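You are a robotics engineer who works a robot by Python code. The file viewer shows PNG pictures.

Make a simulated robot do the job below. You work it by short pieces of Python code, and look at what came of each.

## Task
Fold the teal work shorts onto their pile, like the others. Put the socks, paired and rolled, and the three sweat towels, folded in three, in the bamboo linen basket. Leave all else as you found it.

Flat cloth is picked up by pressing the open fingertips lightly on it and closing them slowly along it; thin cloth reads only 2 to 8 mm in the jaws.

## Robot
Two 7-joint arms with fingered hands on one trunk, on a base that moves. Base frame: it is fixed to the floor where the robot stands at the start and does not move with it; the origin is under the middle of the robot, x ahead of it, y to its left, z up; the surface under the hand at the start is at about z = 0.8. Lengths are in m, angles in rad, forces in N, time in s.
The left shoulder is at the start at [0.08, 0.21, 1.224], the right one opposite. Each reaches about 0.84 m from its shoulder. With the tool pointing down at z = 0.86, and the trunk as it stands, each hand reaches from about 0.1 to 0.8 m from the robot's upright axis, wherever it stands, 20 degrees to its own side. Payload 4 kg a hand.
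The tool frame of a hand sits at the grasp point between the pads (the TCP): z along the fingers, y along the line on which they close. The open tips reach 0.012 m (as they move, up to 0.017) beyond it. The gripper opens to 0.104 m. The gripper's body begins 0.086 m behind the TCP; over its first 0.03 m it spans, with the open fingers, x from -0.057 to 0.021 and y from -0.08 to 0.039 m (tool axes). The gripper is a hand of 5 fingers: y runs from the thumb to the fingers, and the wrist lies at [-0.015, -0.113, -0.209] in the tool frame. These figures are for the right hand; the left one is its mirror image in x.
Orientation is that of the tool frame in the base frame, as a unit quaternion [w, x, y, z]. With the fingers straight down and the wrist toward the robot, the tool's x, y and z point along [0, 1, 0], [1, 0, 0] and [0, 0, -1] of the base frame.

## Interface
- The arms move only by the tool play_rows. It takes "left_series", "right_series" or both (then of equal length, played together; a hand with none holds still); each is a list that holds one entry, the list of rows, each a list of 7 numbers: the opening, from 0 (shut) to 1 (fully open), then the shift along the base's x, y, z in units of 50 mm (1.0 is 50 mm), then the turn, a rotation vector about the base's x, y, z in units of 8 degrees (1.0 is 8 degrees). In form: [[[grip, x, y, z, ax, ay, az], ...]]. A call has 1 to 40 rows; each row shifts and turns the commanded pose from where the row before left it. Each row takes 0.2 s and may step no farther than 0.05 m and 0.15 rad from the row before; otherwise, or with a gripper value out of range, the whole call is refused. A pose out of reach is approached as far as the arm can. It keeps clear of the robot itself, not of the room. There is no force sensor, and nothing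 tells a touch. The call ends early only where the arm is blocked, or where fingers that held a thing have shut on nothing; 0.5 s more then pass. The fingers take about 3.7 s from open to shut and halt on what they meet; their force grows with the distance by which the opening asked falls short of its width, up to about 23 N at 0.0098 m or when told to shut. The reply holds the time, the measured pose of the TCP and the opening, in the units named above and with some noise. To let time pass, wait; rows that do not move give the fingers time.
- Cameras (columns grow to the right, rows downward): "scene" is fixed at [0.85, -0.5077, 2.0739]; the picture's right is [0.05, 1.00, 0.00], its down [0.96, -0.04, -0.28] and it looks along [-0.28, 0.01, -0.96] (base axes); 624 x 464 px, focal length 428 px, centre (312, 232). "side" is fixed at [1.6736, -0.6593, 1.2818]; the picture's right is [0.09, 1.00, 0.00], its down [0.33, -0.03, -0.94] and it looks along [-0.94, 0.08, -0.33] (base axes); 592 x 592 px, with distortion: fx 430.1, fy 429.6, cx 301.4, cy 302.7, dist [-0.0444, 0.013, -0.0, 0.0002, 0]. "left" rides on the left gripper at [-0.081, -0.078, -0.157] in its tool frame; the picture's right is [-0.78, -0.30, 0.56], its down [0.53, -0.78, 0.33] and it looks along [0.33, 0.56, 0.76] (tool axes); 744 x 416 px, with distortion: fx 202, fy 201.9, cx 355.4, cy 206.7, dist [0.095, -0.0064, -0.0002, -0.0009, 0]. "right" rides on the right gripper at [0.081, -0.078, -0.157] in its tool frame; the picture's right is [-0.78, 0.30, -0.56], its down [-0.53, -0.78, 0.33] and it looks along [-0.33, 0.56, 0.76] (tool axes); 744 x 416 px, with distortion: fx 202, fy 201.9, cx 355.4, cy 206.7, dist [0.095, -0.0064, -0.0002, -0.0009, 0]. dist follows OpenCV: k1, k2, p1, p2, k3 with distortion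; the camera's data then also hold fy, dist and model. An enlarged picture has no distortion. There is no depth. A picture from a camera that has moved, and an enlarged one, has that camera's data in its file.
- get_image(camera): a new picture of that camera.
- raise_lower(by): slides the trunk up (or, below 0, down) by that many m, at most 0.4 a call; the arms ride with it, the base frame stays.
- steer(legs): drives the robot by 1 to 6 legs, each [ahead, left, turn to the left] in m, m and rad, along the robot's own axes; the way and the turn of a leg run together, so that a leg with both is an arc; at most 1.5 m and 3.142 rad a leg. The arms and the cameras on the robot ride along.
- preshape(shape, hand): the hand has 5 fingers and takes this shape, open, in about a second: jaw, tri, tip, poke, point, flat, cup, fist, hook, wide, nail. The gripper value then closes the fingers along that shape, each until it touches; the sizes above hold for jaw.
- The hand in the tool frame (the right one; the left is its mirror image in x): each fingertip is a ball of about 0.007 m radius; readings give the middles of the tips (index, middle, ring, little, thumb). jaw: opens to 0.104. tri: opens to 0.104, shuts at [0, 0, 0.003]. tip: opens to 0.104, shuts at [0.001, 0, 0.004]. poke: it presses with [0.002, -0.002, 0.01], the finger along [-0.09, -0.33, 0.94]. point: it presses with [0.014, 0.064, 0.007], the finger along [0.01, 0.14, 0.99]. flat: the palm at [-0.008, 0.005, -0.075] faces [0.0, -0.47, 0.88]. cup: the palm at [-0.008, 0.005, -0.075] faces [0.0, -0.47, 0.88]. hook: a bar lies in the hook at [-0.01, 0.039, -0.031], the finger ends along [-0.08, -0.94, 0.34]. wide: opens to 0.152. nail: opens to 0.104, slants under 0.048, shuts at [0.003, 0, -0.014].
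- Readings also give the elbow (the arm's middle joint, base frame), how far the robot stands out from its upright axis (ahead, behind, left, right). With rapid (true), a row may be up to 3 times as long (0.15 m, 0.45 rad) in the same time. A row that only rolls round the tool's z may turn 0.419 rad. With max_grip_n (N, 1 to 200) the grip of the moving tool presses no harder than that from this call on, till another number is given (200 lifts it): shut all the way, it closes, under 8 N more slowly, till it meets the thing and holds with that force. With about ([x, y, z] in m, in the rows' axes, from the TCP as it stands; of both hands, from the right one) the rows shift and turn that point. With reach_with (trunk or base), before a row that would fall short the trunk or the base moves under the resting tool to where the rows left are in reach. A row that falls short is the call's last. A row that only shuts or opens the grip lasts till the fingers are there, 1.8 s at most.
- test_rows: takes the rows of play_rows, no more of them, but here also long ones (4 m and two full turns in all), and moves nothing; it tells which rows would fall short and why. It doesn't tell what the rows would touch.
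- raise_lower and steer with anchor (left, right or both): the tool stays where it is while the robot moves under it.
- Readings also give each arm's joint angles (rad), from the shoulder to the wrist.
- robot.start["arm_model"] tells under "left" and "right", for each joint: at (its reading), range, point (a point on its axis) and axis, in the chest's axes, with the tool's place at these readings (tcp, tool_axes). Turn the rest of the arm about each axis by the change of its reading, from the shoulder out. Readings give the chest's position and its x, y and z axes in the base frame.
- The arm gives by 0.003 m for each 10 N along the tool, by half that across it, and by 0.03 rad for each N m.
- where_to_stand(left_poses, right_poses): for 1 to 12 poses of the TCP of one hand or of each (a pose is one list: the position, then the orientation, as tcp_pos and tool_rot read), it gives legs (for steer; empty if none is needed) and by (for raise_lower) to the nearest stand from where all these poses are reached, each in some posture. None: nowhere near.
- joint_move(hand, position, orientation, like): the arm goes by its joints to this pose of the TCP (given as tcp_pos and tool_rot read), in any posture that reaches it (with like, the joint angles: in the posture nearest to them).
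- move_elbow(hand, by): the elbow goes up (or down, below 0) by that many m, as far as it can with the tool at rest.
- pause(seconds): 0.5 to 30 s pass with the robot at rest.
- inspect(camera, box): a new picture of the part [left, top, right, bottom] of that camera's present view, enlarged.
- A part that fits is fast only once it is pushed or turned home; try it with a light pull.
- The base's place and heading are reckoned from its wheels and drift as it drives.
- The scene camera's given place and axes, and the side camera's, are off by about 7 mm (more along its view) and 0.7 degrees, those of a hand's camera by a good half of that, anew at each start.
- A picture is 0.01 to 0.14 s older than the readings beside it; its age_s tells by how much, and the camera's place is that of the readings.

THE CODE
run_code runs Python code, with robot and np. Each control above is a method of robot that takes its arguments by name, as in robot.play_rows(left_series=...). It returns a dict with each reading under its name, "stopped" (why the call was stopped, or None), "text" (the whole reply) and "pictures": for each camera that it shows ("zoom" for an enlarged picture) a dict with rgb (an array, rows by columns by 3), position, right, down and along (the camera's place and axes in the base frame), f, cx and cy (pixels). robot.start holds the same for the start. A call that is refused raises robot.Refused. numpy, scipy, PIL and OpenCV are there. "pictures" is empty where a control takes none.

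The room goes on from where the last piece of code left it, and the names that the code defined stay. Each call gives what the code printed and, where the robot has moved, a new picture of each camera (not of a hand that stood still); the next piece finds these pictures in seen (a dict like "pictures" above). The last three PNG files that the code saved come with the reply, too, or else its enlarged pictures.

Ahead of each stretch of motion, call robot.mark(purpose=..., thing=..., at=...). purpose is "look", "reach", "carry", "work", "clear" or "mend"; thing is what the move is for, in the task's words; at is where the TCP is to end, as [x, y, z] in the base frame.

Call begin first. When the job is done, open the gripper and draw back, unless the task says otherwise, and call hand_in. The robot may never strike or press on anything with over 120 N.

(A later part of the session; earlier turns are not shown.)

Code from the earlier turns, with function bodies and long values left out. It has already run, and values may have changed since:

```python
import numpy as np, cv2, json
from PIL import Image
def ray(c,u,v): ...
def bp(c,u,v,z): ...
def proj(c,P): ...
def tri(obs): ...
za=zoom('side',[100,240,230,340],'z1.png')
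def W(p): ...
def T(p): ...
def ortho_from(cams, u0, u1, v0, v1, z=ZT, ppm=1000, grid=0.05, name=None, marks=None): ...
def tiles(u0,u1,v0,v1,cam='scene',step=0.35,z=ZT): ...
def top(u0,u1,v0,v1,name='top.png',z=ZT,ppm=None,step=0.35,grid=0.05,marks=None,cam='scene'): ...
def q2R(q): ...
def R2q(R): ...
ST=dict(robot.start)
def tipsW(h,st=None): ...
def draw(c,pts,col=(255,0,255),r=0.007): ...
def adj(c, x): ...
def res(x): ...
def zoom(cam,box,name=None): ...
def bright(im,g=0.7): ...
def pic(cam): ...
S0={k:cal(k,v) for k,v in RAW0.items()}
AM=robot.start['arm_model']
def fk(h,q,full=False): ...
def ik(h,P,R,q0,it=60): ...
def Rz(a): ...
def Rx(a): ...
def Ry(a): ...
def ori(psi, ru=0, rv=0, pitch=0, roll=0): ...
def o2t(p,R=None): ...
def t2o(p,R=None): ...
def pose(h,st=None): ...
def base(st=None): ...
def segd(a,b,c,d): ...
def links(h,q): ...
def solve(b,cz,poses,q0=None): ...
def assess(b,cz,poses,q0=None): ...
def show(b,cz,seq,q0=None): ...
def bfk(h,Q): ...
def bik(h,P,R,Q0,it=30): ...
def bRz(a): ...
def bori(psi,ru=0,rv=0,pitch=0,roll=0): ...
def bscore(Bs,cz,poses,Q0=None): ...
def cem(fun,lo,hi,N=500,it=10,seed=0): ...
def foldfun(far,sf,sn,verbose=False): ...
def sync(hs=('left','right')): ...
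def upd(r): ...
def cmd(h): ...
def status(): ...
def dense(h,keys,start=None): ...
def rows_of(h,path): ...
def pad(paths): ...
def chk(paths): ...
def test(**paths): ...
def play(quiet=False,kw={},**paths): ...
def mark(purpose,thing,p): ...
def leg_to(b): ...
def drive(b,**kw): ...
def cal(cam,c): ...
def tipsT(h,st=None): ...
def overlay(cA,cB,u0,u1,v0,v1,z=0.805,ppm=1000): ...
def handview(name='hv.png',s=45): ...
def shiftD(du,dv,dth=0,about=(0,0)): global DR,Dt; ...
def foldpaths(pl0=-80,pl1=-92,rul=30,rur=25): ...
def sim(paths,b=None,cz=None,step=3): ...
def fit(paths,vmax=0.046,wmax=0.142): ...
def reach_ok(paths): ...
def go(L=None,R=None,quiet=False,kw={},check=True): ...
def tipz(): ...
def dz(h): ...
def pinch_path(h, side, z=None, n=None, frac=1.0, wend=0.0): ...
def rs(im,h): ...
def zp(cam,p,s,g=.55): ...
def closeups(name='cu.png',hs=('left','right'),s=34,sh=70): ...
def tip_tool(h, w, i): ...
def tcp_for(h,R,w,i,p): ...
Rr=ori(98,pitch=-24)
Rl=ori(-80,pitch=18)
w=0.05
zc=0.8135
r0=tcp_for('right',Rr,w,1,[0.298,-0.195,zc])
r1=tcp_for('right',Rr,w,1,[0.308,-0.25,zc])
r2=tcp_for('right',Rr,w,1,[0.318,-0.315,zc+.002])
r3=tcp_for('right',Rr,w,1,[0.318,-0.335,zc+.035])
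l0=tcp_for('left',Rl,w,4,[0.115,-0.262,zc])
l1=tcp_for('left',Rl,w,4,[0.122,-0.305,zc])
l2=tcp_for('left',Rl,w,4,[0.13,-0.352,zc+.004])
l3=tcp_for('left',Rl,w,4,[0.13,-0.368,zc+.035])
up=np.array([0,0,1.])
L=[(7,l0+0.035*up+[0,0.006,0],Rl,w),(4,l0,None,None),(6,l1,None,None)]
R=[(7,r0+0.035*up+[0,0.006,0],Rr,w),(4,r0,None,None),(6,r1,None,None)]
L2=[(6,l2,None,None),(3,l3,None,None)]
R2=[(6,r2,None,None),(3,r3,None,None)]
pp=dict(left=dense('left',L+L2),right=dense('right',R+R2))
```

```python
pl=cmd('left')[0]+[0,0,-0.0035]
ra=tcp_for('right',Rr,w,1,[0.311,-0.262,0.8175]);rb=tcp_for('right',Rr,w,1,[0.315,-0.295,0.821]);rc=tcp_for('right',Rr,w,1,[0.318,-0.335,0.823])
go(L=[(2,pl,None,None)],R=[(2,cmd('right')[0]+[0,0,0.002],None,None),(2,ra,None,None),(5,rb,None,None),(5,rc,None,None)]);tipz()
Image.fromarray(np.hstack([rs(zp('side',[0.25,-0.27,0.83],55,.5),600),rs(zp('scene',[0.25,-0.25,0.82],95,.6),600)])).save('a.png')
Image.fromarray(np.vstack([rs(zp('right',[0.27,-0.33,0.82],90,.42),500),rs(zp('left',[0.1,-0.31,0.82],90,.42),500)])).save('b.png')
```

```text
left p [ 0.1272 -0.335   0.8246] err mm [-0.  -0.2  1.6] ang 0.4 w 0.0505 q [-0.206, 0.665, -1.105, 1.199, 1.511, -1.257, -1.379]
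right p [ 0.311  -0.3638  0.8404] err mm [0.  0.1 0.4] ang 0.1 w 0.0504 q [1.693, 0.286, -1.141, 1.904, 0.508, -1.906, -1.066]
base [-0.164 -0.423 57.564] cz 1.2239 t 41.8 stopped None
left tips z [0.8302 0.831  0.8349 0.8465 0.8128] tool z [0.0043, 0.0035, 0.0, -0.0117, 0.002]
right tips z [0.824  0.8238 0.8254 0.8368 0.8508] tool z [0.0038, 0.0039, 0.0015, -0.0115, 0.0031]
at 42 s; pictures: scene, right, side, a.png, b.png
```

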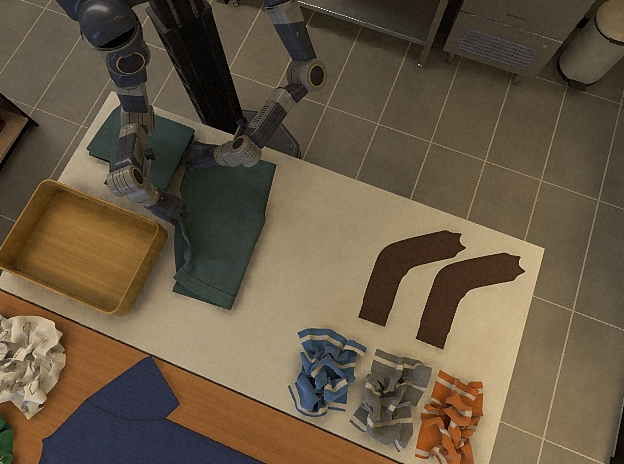

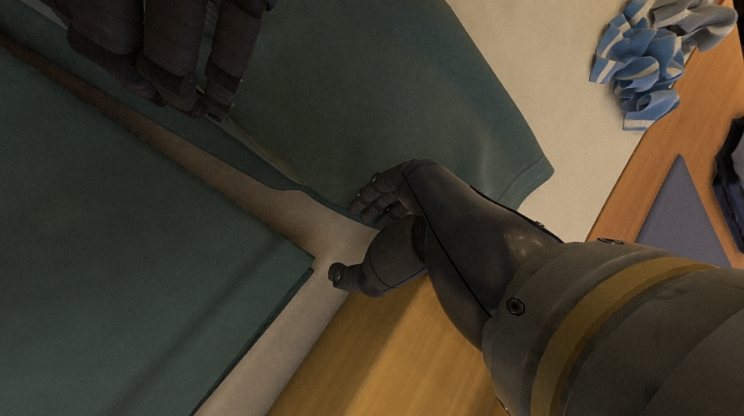

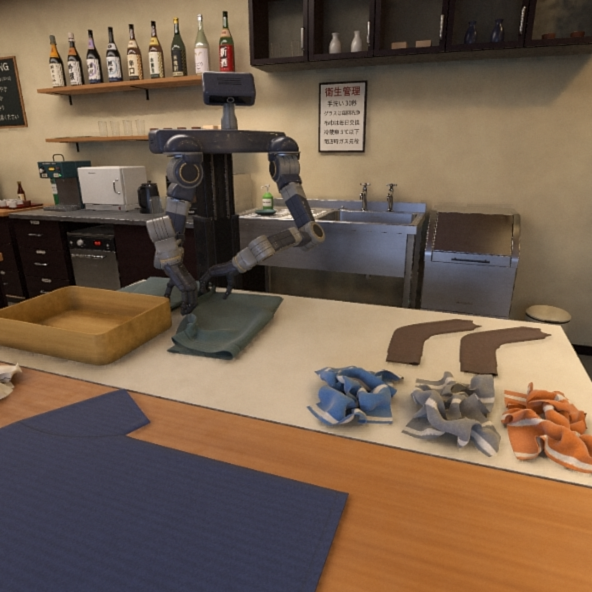

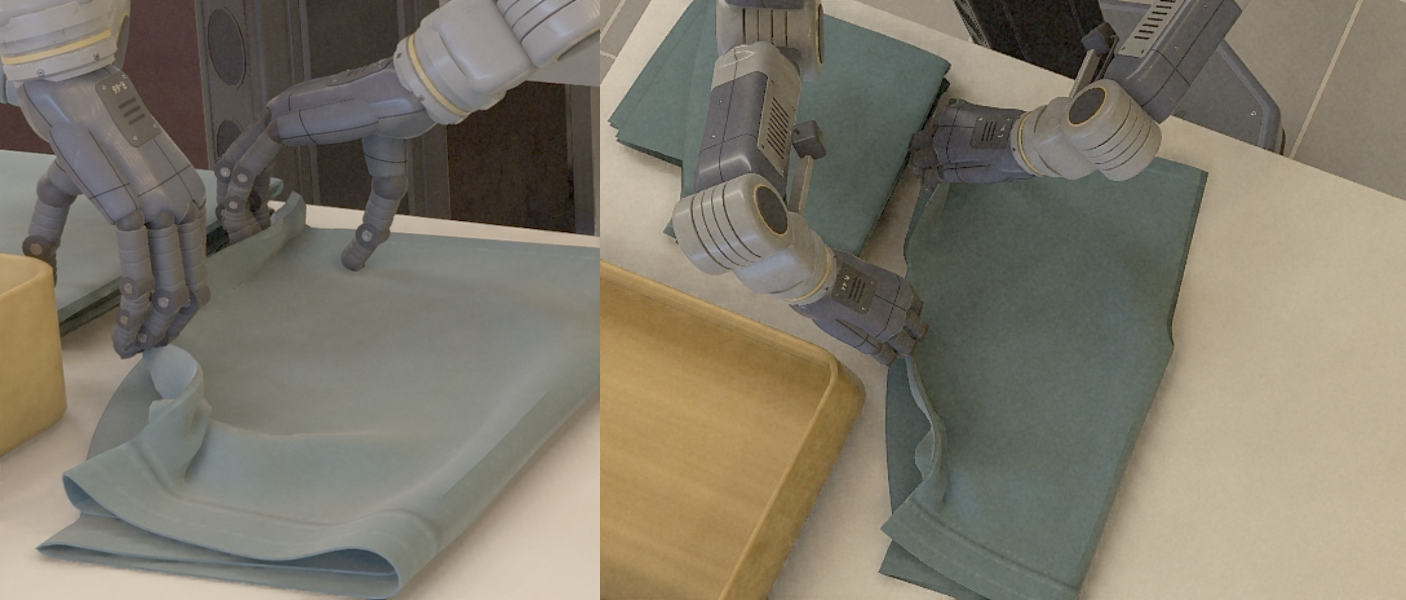

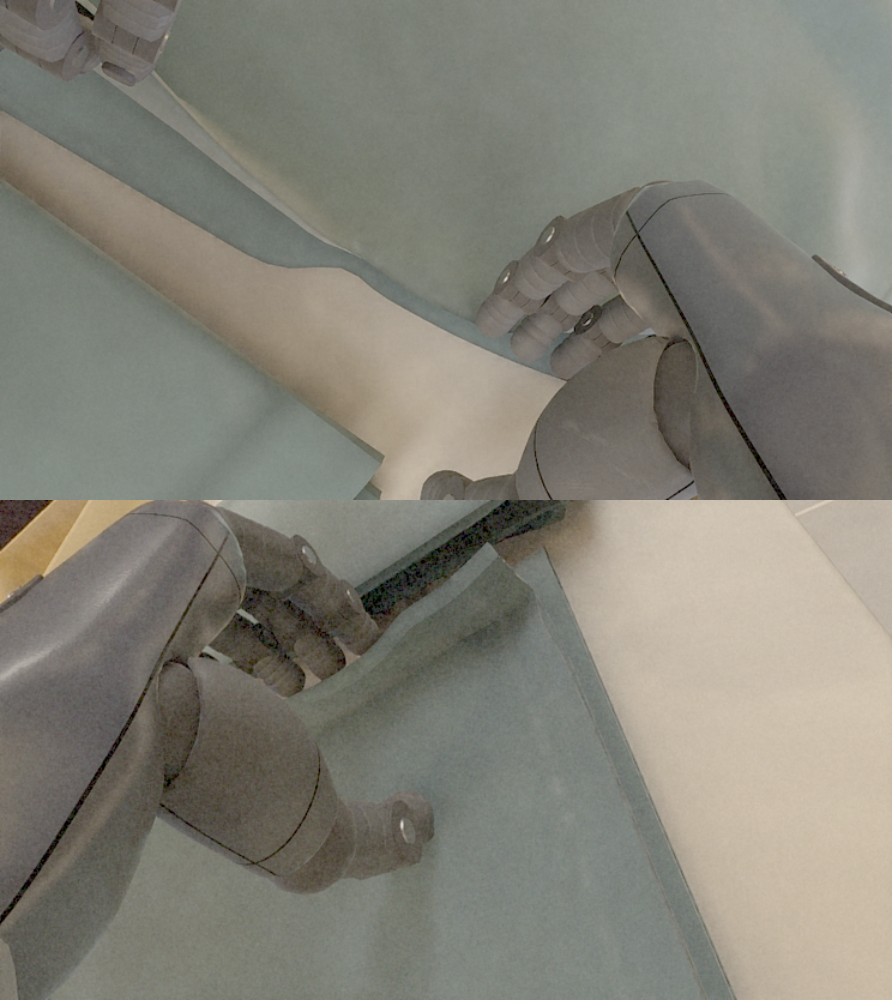

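```python
Rl2=ori(-50,pitch=5);Rr2=ori(80,pitch=-8)
L=[(3,cmd('left')[0]+[0,-0.004,0.035],None,None),(7,[0.20,-0.20,0.86],Rl2,0.02)]
R=[(3,cmd('right')[0]+[0,0.004,0.03],None,0.04),(7,[0.385,-0.20,0.875],Rr2,0.004)]
sim(dict(left=dense('left',L),right=dense('right',R)))
go(L,R)
Image.fromarray(np.hstack([rs(zp('side',[0.3,-0.25,0.83],55,.5),600),rs(zp('scene',[0.28,-0.25,0.82],95,.6),600)])).save('a.png')
C1=top(0,0.6,-0.45,0.02,'top.png',z=0.81,ppm=1400)
```

```text
2 {'left': (0.0, 0.72, 5.0, 1.24, 0.99), 'right': (0.0, 0.03, 5.0, 1.92, 0.94), 'gap': 0.098}
5 {'left': (0.0, 0.75, 5.0, 1.24, 1.0), 'right': (0.0, 0.13, 5.0, 1.84, 0.95), 'gap': 0.099}
8 {'left': (0.0, 0.83, 5.0, 1.18, 1.02), 'right': (0.0, 0.4, 5.0, 1.64, 0.97), 'gap': 0.1}
9 {'left': (0.0, 0.86, 5.0, 1.14, 1.03), 'right': (0.0, 0.52, 5.0, 1.55, 0.97), 'gap': 0.095}
left p [ 0.1996 -0.2008  0.8601] err mm [-0.4 -0.8  0.1] ang 0.2 w 0.0204 q [-0.113, 0.85, -1.077, 1.196, 1.274, -1.162, -0.894]
right p [ 0.3852 -0.1999  0.8744] err mm [ 0.2  0.1 -0.6] ang 0.1 w 0.0039 q [1.114, 0.593, -0.866, 1.595, 0.731, -1.522, -0.494]
base [-0.164 -0.423 57.564] cz 1.2232 t 45.0 stopped None
at 45 s; pictures: scene, right, left, side, a.png, top.png
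```

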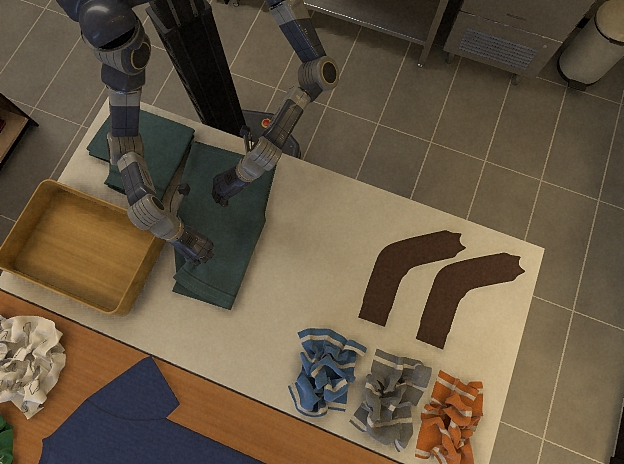

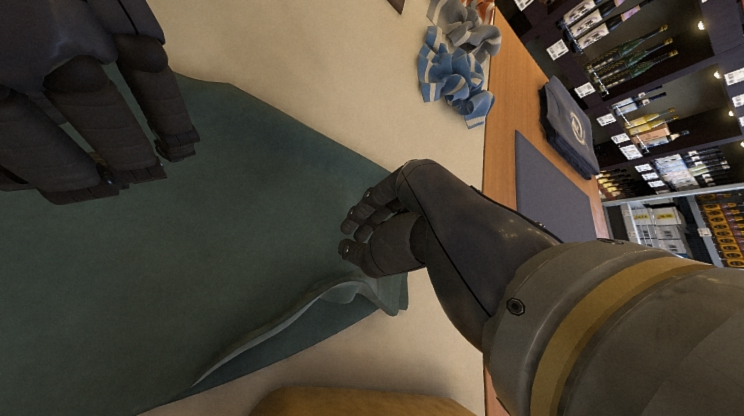

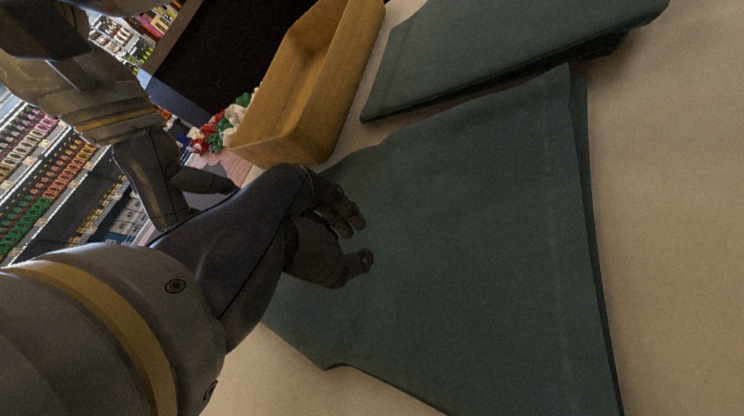

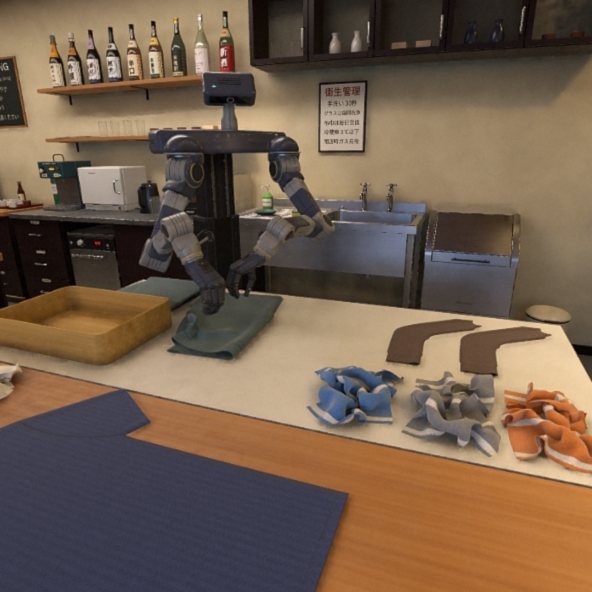

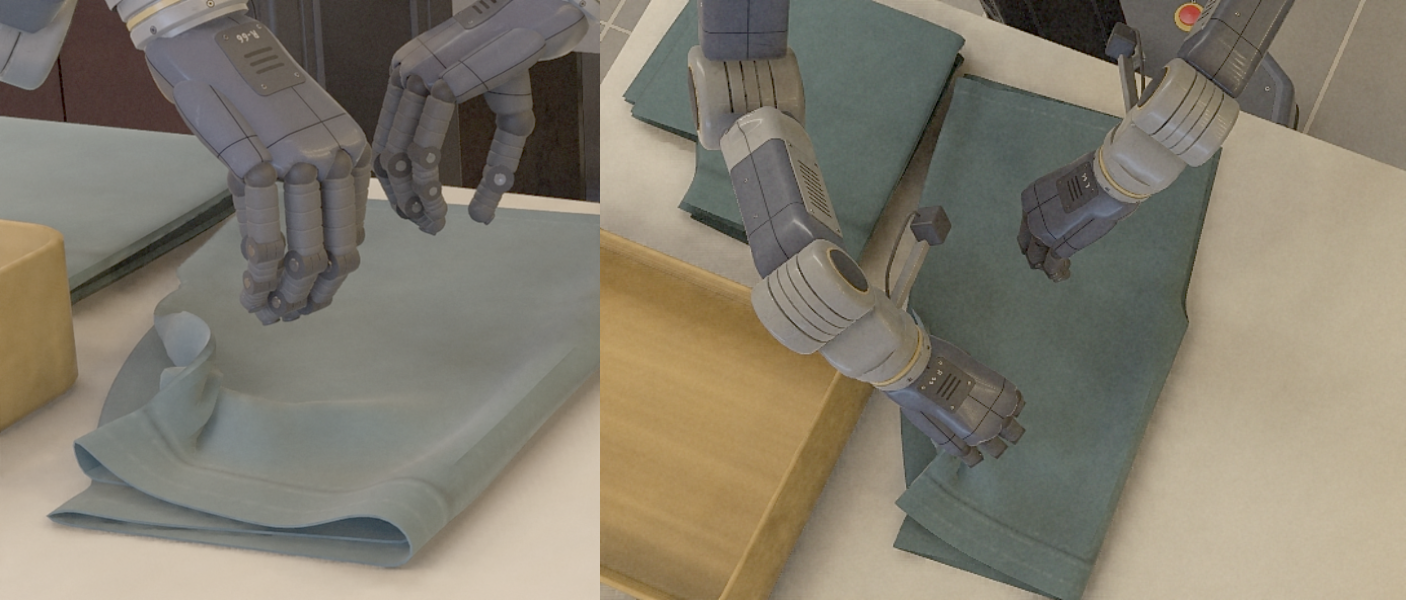

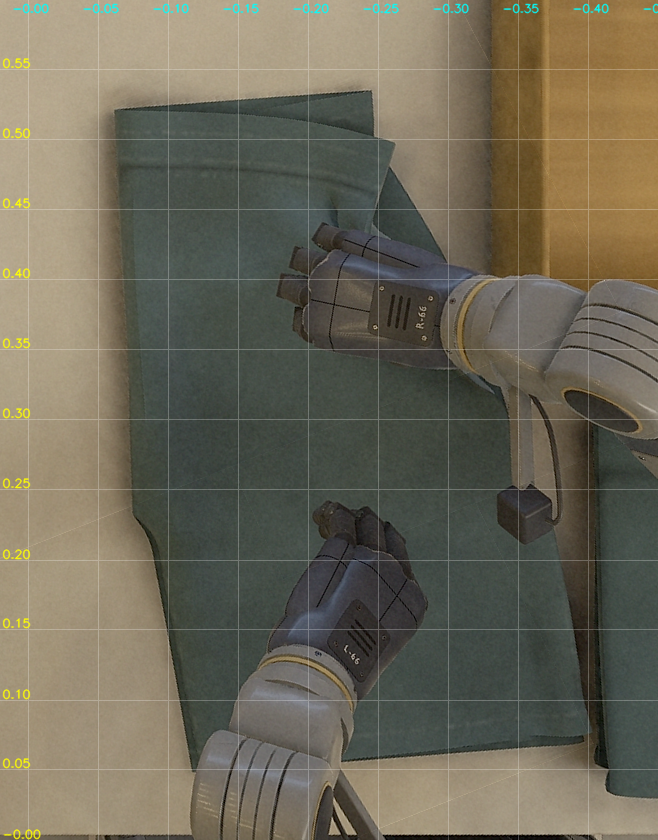

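```python
mark('mend','teal work shorts',[0.505,-0.222,0.82])
L=[(4,[0.225,-0.23,0.828],ori(-50,pitch=1),None),(3,[0.226,-0.232,0.815],None,None)]
R=[(4,[0.45,-0.218,0.868],ori(80,pitch=0),None),(3,[0.468,-0.222,0.84],None,None),(3,[0.47,-0.222,0.820],None,None)]
go(L,R);tipz()
go(R=[(7,[0.503,-0.222,0.820],None,None)])
Image.fromarray(np.hstack([rs(zp('side',[0.4,-0.25,0.83],50,.5),600),rs(zp('scene',[0.35,-0.25,0.82],75,.6),600)])).save('a.png')
```

```text
left p [ 0.2261 -0.2319  0.8159] err mm [0.1 0.1 0.9] ang 0.3 w 0.0211 q [-0.3, 0.869, -1.08, 1.004, 1.229, -1.054, -0.878]
right p [ 0.4703 -0.2218  0.8193] err mm [ 0.3  0.2 -0.7] ang 0.1 w 0.0036 q [1.161, 0.627, -0.771, 1.239, 0.906, -1.269, -0.871]
base [-0.164 -0.423 57.564] cz 1.2237 t 47.5 stopped None
left tips z [0.8115 0.8122 0.8168 0.8281 0.813 ] tool z [0.0047, 0.004, -0.0005, -0.0117, 0.0026]
right tips z [0.8155 0.8155 0.8186 0.8313 0.8163] tool z [0.0038, 0.0038, 0.0007, -0.012, 0.003]
left p [ 0.226  -0.2319  0.8159] err mm [-0.   0.1  0.9] ang 0.3 w 0.0203 q [-0.3, 0.869, -1.08, 1.004, 1.229, -1.054, -0.876]
right p [ 0.5034 -0.222   0.8201] err mm [ 0.4 -0.   0.1] ang 0.1 w 0.0022 q [1.105, 0.723, -0.733, 1.08, 0.965, -1.239, -0.932]
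base [-0.164 -0.423 57.564] cz 1.2237 t 49.3 stopped None
at 49 s; pictures: scene, right, left, side, a.png
```

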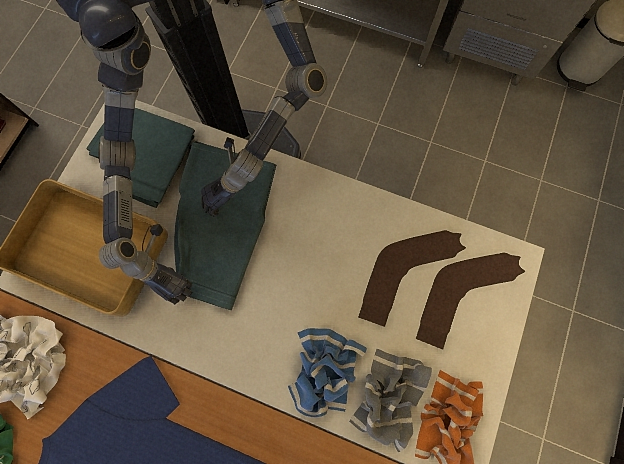

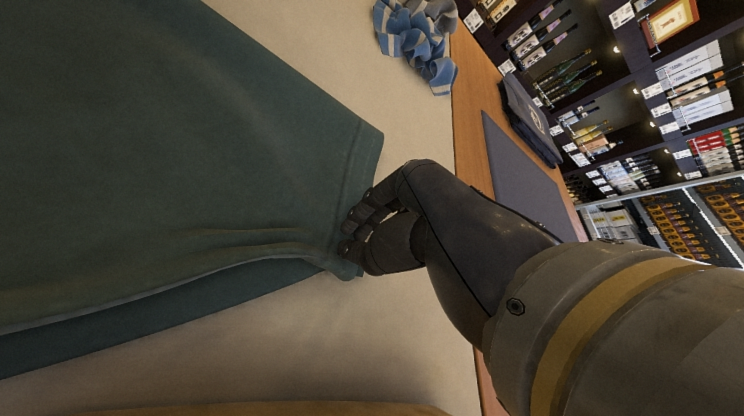

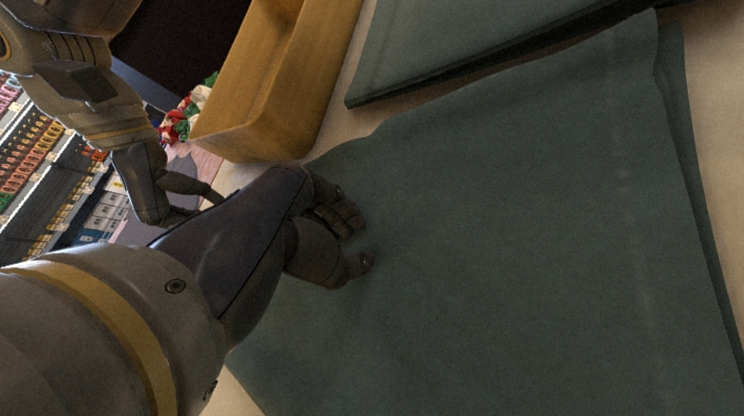

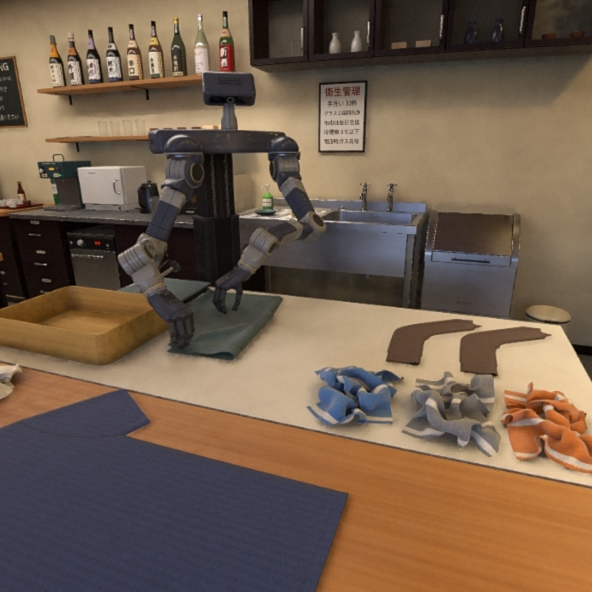

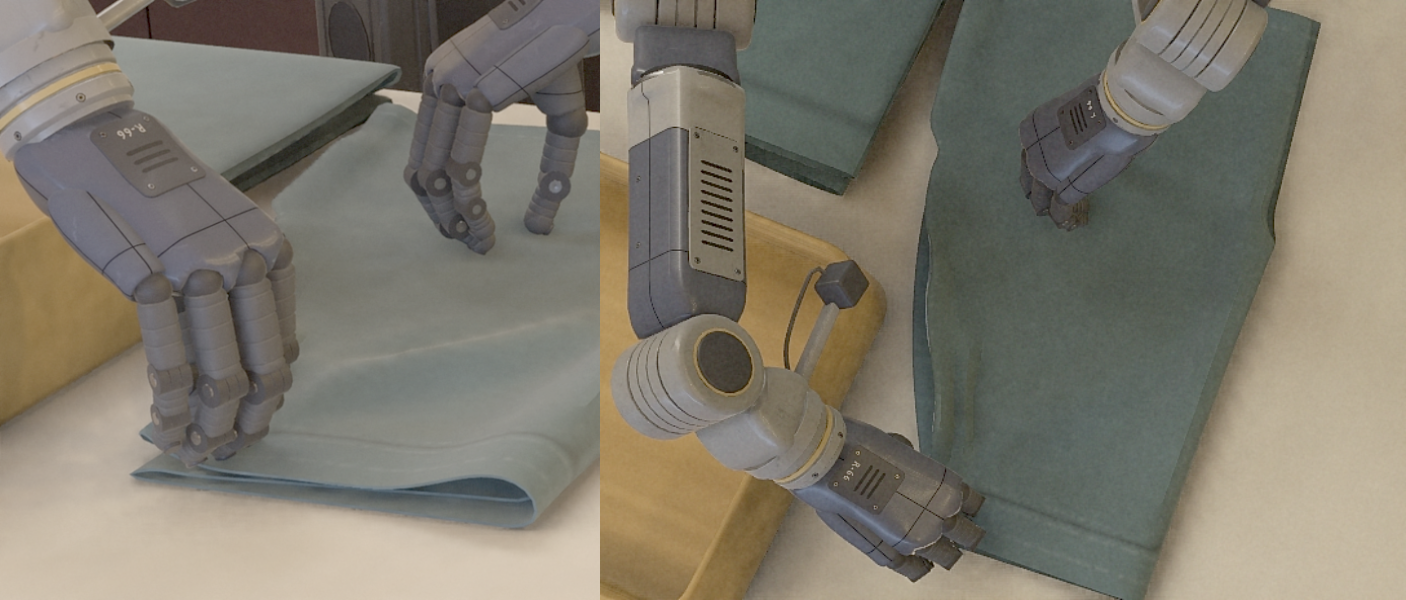

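```python
Rs=ori(80,pitch=-12)
go(R=[(3,[0.495,-0.222,0.845],None,None),(4,[0.41,-0.228,0.843],Rs,None),(3,[0.383,-0.243,0.825],None,None),(6,[0.383,-0.305,0.8225],None,None),(3,[0.36,-0.312,0.85],None,0.012)],quiet=True)
def pilefun(verbose=False):
    def f(X):
        bu,bv,th,cz,p1,p2=X.T;N=len(X);o=np.ones(N);Bs=np.c_[bu,bv,th]
        seq=[([0.253,-0.103,0.815],[0.266,-0.315,0.815],0*o),([0.27,-0.103,1.11],[0.27,-0.315,1.11],p1),([0.30,-0.44,1.11],[0.30,-0.652,1.11],p1),([0.17,-0.44,0.98],[0.17,-0.652,0.98],(p1+p2)/2),([0.06,-0.44,0.875],[0.06,-0.652,0.875],p2),([-0.02,-0.44,0.9],[-0.02,-0.652,0.9],p2)]
        Q={'left':np.tile(robot.start['left_joint angles'],(N,1)),'right':np.tile(robot.start['right_joint angles'],(N,1))};sc=np.full(N,9.)
        for a,b,pt in seq:
            s,Q=bscore2(Bs,cz,{'left':(np.array(a),bori(-8*o,rv=-pt)),'right':(np.array(b),bori(8*o,rv=-pt))},Q);sc=np.minimum(sc,s)
            if verbose:print(s,{h:np.round(Q[h],2) for h in Q})
        return np.minimum(sc,0.3)+0.001*p2-0.3*abs(cz-1.224)
    return f
def bscore2(Bs,cz,poses,Q0=None):
    N=len(Bs);Rb=bRz(Bs[:,2]).transpose(0,2,1);c=np.c_[Bs[:,:2],np.broadcast_to(cz,N)];sc=np.full(N,9.);Qs={};S={}
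    for h,(p,R) in poses.items():
        P=np.einsum('nij,nj->ni',Rb,np.broadcast_to(p,(N,3))-c)
        Q,e,pp,r,pts=bik(h,P,Rb@R,Q0[h] if Q0 else np.tile(ST[h+'_joint angles'],(N,1)))
        rg=np.array(AM[h]['range']);m=np.minimum(Q-rg[:,0],rg[:,1]-Q);m[:,3]=np.minimum((Q[:,3]-.3)*.6,rg[3,1]-Q[:,3])
        sc=np.minimum(sc,m.min(1)-20*np.maximum(e-0.002,0));Qs[h]=Q
        t=np.linspace(0,1,6)[None,:,None]
        X=np.concatenate([pts[:,1,None]+t*(pts[:,3]-pts[:,1])[:,None],pts[:,3,None]+t*(pts[:,5]-pts[:,3])[:,None]],1);S[h]=X
        Xt=np.einsum('nji,nkj->nki',Rb,X)+c[:,None]
        sc=np.minimum(sc,5*np.maximum(Xt[...,2]-0.86,-Xt[...,0]-0.06).min(1))
        sc=np.minimum(sc,5*(np.linalg.norm(X[:,3:,:2]-[-0.07,0],axis=2).min(1)-0.15))
    if len(S)==2: sc=np.minimum(sc,5*(np.linalg.norm(S['left'][:,:,None]-S['right'][:,None],axis=3).min((1,2))-0.105))
    return sc,Qs
b=cem(pilefun(),[-.45,-.55,-10,1.2,30,30],[-.25,-.3,25,1.35,70,55],N=250,it=8);print(b);pilefun(True)(b[1][None])
C1=top(0,0.6,-0.78,0.02,'top.png',z=0.81,ppm=1400)
```

```text
(np.float64(0.2292294040192092), array([-0.4277, -0.3016,  2.4232,  1.2   , 32.8203, 30.7356]))
[0.2336] {'left': array([[-0.31,  0.9 ,  0.75,  0.84, -0.28, -1.  , -0.48]]), 'right': array([[ 0.02,  1.02, -0.93,  0.69,  0.44, -0.91,  0.54]])}
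[0.6501] {'left': array([[-0.45,  1.04,  0.7 ,  1.44, -0.14, -1.14, -0.6 ]]), 'right': array([[ 0.2 ,  1.17, -0.92,  1.38,  0.12, -1.18,  0.71]])}
[0.2065] {'left': array([[-0.81,  1.33,  0.5 ,  0.64, -1.02, -0.78,  0.43]]), 'right': array([[ 0.84,  1.17, -0.79,  1.21,  0.88, -0.85, -0.12]])}
[0.3848] {'left': array([[-1.07,  0.78,  0.42,  1.22, -0.94, -0.89,  0.54]]), 'right': array([[ 1.12,  0.55, -0.74,  1.69,  0.76, -0.93, -0.4 ]])}
[0.3851] {'left': array([[-1.1 ,  0.4 ,  0.11,  1.38, -0.99, -1.03,  0.96]]), 'right': array([[ 1.05,  0.  , -0.28,  1.83,  0.9 , -1.03, -1.03]])}
[0.2057] {'left': array([[-1.08,  0.31, -0.16,  1.59, -0.98, -1.31,  1.01]]), 'right': array([[ 0.91, -0.15,  0.09,  2.05,  1.02, -1.26, -1.12]])}
at 54 s; pictures: scene, right, left, side, top.png
```

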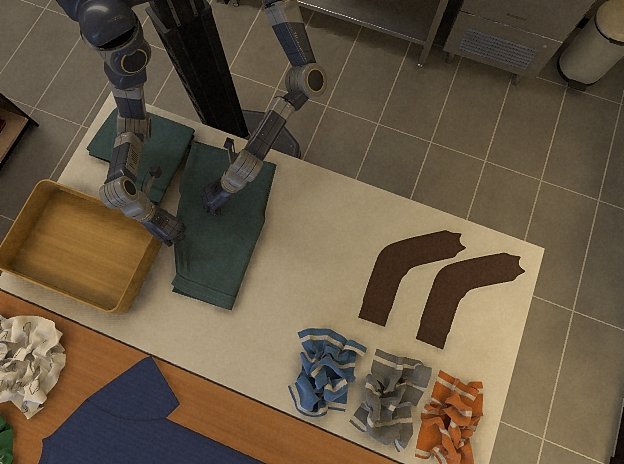

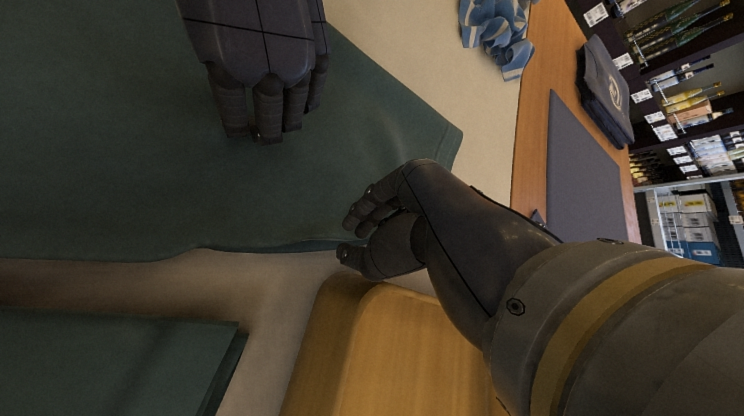

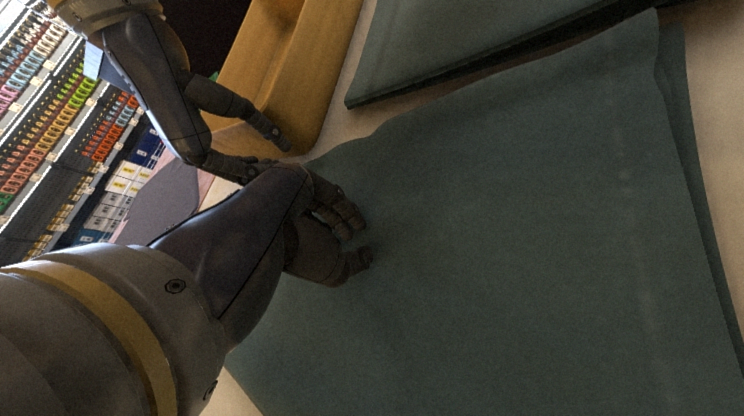

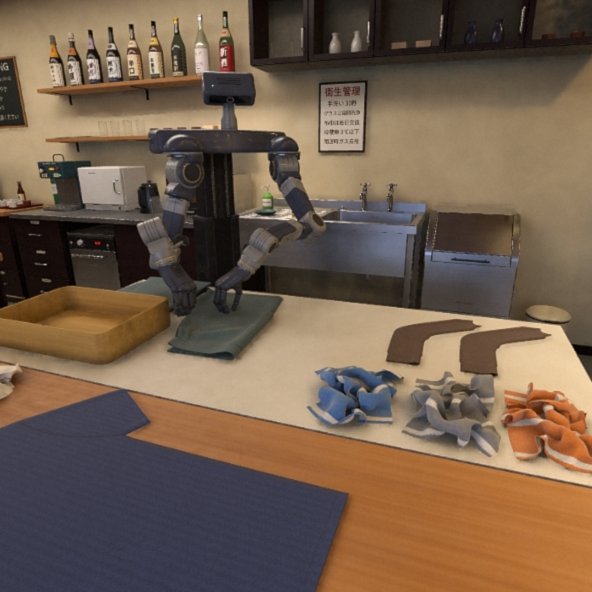

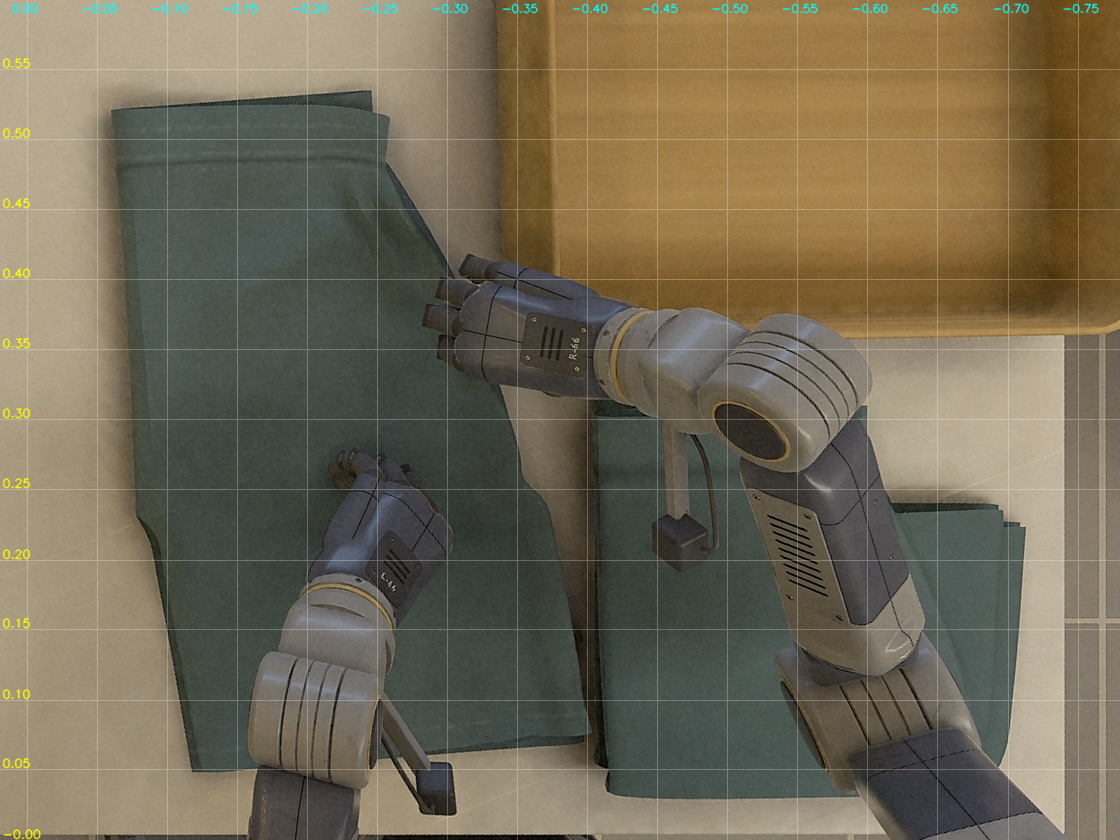

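```python
def ray_to(Pu,z0,cam,u,v):
    q=proj(S0['scene'],W([Pu[0],Pu[1],z0]));p,e=tri([(S0['scene'],*q),(cam,u,v)]);return np.round(T(p),4),e
zac=cal('side',za)
print('fold-left top',ray_to((0.036,-0.418),0.805,zac,507,266));print('fold-right top',ray_to((0.032,-0.693),0.805,zac,232,237))
for X in [[-0.38,-0.34,2,1.224,40,35],[-0.40,-0.36,2,1.224,40,35]]:
    print(X);pilefun(True)(np.array([X]))
hl=([0.24,-0.11,0.86],ori(-15));hr=([0.29,-0.31,0.865],ori(45))
b0=base();b1=np.array([-0.39,-0.345,2]);q=None
for f in np.linspace(0,1,6):
    q=show(b0+f*(b1-b0),1.224,[dict(left=hl,right=hr)],q)
```

```text
fold-left top (array([ 0.0462, -0.4059,  0.8302]), [0.0002, 0.0002])
fold-right top (array([ 0.0415, -0.6786,  0.8272]), [0.0013, 0.0013])
[-0.38, -0.34, 2, 1.224, 40, 35]
[0.3214] {'left': array([[-0.33,  0.74,  0.81,  1.06, -0.16, -1.07, -0.62]]), 'right': array([[-0.01,  0.92, -0.98,  0.84,  0.32, -0.97,  0.71]])}
[0.6708] {'left': array([[-0.43,  0.8 ,  0.76,  1.7 ,  0.13, -1.11, -0.72]]), 'right': array([[ 0.13,  0.99, -0.98,  1.55, -0.19, -1.21,  0.85]])}
[0.4434] {'left': array([[-0.99,  1.04,  0.64,  1.14, -0.96, -0.7 ,  0.23]]), 'right': array([[ 0.98,  0.96, -0.92,  1.55,  0.68, -0.74,  0.05]])}
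[0.3316] {'left': array([[-1.13,  0.49,  0.39,  1.49, -0.97, -0.87,  0.66]]), 'right': array([[ 1.15,  0.19, -0.69,  1.89,  0.74, -0.86, -0.64]])}
[0.0324] {'left': array([[-1.06,  0.17, -0.04,  1.53, -1.12, -1.06,  1.14]]), 'right': array([[ 0.97, -0.27, -0.13,  1.91,  1.09, -0.96, -1.32]])}
[-0.2099] {'left': array([[-1.  ,  0.09, -0.35,  1.7 , -1.15, -1.34,  1.17]]), 'right': array([[ 0.81, -0.46,  0.23,  2.1 ,  1.27, -1.12, -1.4 ]])}
[-0.4, -0.36, 2, 1.224, 40, 35]
[0.2049] {'left': array([[-0.24,  0.81,  0.8 ,  0.93, -0.17, -1.03, -0.66]]), 'right': array([[-0.13,  1.  , -0.95,  0.64,  0.36, -0.89,  0.7 ]])}
[0.6443] {'left': array([[-0.37,  0.86,  0.77,  1.6 ,  0.15, -1.1 , -0.78]]), 'right': array([[ 0.07,  1.05, -0.98,  1.43, -0.18, -1.17,  0.9 ]])}
[0.4766] {'left': array([[-0.95,  1.07,  0.69,  1.11, -0.91, -0.65,  0.15]]), 'right': array([[ 0.91,  1.  , -0.95,  1.49,  0.61, -0.71,  0.15]])}
[0.3209] {'left': array([[-1.14,  0.51,  0.5 ,  1.49, -0.92, -0.79,  0.56]]), 'right': array([[ 1.19,  0.26, -0.86,  1.85,  0.64, -0.78, -0.48]])}
[0.0369] {'left': array([[-1.06,  0.14,  0.06,  1.56, -1.09, -0.98,  1.09]]), 'right': array([[ 0.99, -0.27, -0.26,  1.91,  1.01, -0.88, -1.27]])}
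[-0.23] {'left': array([[-0.98,  0.04, -0.27,  1.75, -1.13, -1.24,  1.12]]), 'right': array([[ 0.83, -0.47,  0.1 ,  2.11,  1.19, -1.03, -1.36]])}
   {'left': (0.0, 0.99, 5.0, 1.08, 1.04), 'right': (0.0, 0.31, 0.0, 2.21, 0.95), 'gap': 0.094}
   {'left': (0.0, 0.99, 5.0, 1.11, 1.03), 'right': (0.0, 0.44, 0.0, 2.02, 0.92), 'gap': 0.094}
   {'left': (0.0, 0.98, 5.0, 1.13, 1.03), 'right': (0.0, 0.71, 5.0, 1.78, 0.95), 'gap': 0.094}
   {'left': (0.0, 0.97, 5.0, 1.14, 1.02), 'right': (0.0, 0.84, 5.0, 1.48, 0.99), 'gap': 0.094}
   {'left': (0.0, 0.96, 5.0, 1.15, 1.02), 'right': (0.0, 0.99, 5.0, 1.11, 1.03), 'gap': 0.094}
   {'left': (0.0, 0.96, 5.0, 1.14, 1.02), 'right': (0.0, 0.52, 3.0, 0.55, 1.09), 'gap': 0.094}
at 54 s; pictures: none, as the robot has not moved
```

```python
mark('reach','teal work shorts',[0.264,-0.32,0.82])
go(L=[(3,[0.227,-0.225,0.84],None,0.03),(7,[0.245,-0.11,0.865],ori(-15),0.065)],R=[(3,[0.34,-0.312,0.865],None,0.028),(7,[0.283,-0.315,0.868],ori(42),0.065)])
drive([-0.39,-0.345,2],anchor='both')
handview()
```

```text
left p [ 0.2446 -0.1097  0.8652] err mm [-0.4  0.3  0.2] ang 0.4 w 0.0664 q [-0.117, 0.92, -1.059, 1.124, 0.932, -1.026, -0.272]
right p [ 0.2838 -0.3151  0.8672] err mm [ 0.8 -0.1 -0.8] ang 0.2 w 0.0655 q [1.52, -0.429, -0.698, 2.269, 0.112, -1.408, -0.661]
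base [-0.164 -0.423 57.564] cz 1.2238 t 56.7 stopped None
left p [ 0.2414 -0.0927  0.8646] err mm [0. 0. 0.] ang 0.0 w 0.0664 q [0.585, 0.843, -0.93, 1.171, 0.675, -1.079, -0.045]
right p [ 0.2862 -0.2966  0.8671] err mm [0. 0. 0.] ang 0.0 w 0.0655 q [0.063, 1.073, -0.96, 0.73, 0.941, -0.918, -0.236]
base [-0.385 -0.341  3.362] cz 1.2236 t 65.0 stopped None
at 65 s; pictures: scene, right, left, side, hv.png
```

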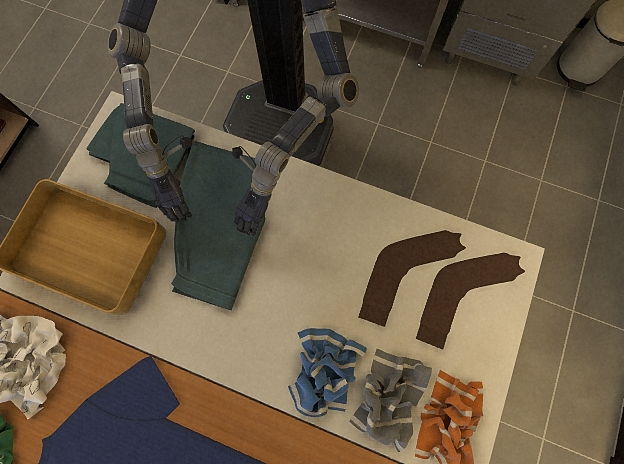

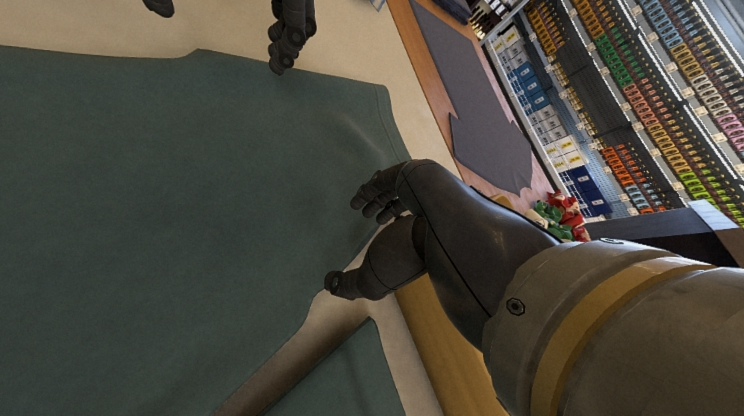

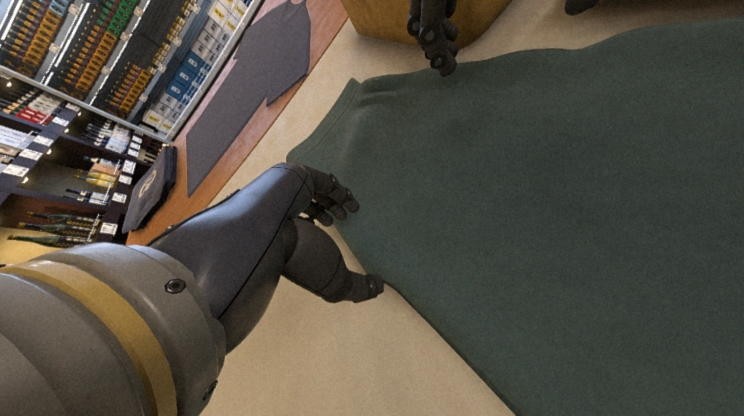

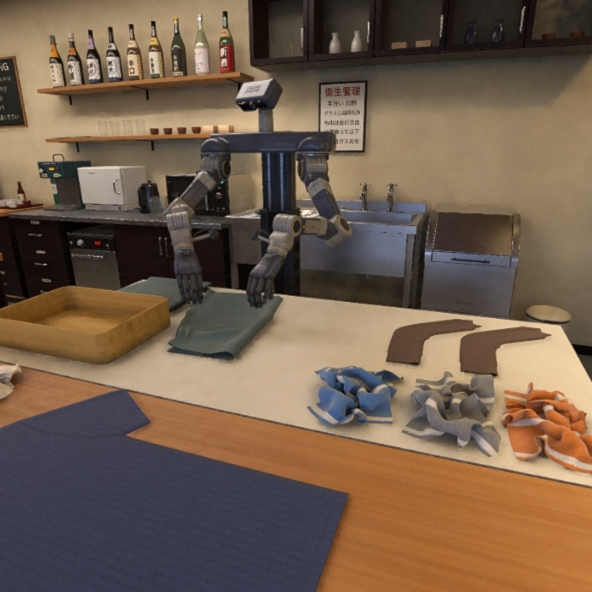

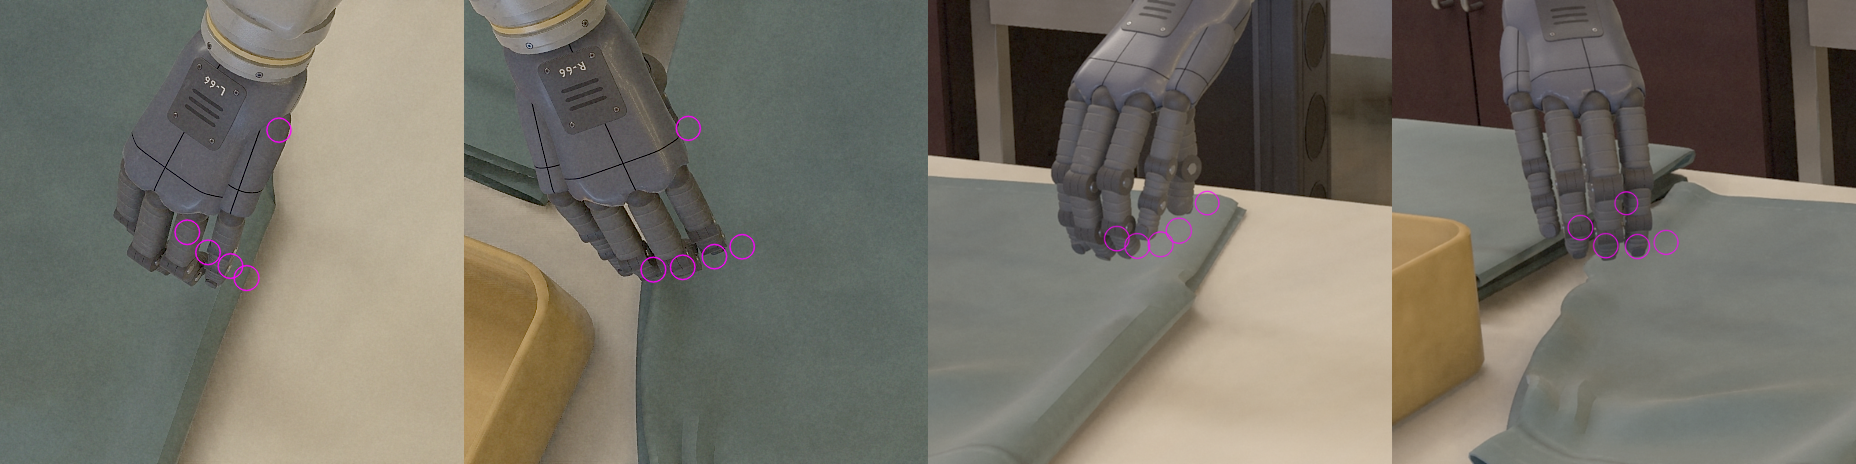

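```python
def fitD(meas,true):
    m=np.array(meas)[:,:2];t=np.array(true)[:,:2];cm=m.mean(0);ct=t.mean(0);a=m-cm;b=t-ct
    th=np.arctan2((a[:,0]*b[:,1]-a[:,1]*b[:,0]).sum(),(a*b).sum());shiftD(*(ct-cm),th,cm);print('shift',ct-cm,'turn',np.degrees(th))
fitD([pose('left')[0],pose('right')[0],base()*[1,1,0]],[[0.2446,-0.1097,0],[0.2838,-0.3151,0],[-0.388,-0.342,0]])
handview()
PZ={};ims=[]
for cam in('scene','side'):
    for h in('left','right'):
        p,R=pose(h);q=proj(S0[cam],W(p+R@[0.015*(1 if h=='left' else -1),-0.005,-0.11]));s=16
        PZ[cam,h]=zoom(cam,[q[0]-s,q[1]-s,q[0]+s,q[1]+s]);ims.append(bright(PZ[cam,h]['rgb'],.5)[:464])
print([i.shape for i in ims]);Image.fromarray(np.vstack([np.hstack(ims[:2])[:,:1248],np.pad(np.hstack(ims[2:]),((0,0),(0,64),(0,0)))])).save('a.png')
cl=pic('left');cr=pic('right')
Image.fromarray(np.hstack([overlay(C1,[c],0,0.6,-0.5,0.0,z=0.809,ppm=1400) for c in(cl,cr)])).save('b.png')
```

```text
shift [-0.0007 -0.0123] turn -1.4463613625118628
[(464, 624, 3), (464, 624, 3), (464, 592, 3), (464, 592, 3)]
at 65 s; pictures: hv.png, a.png, b.png
```

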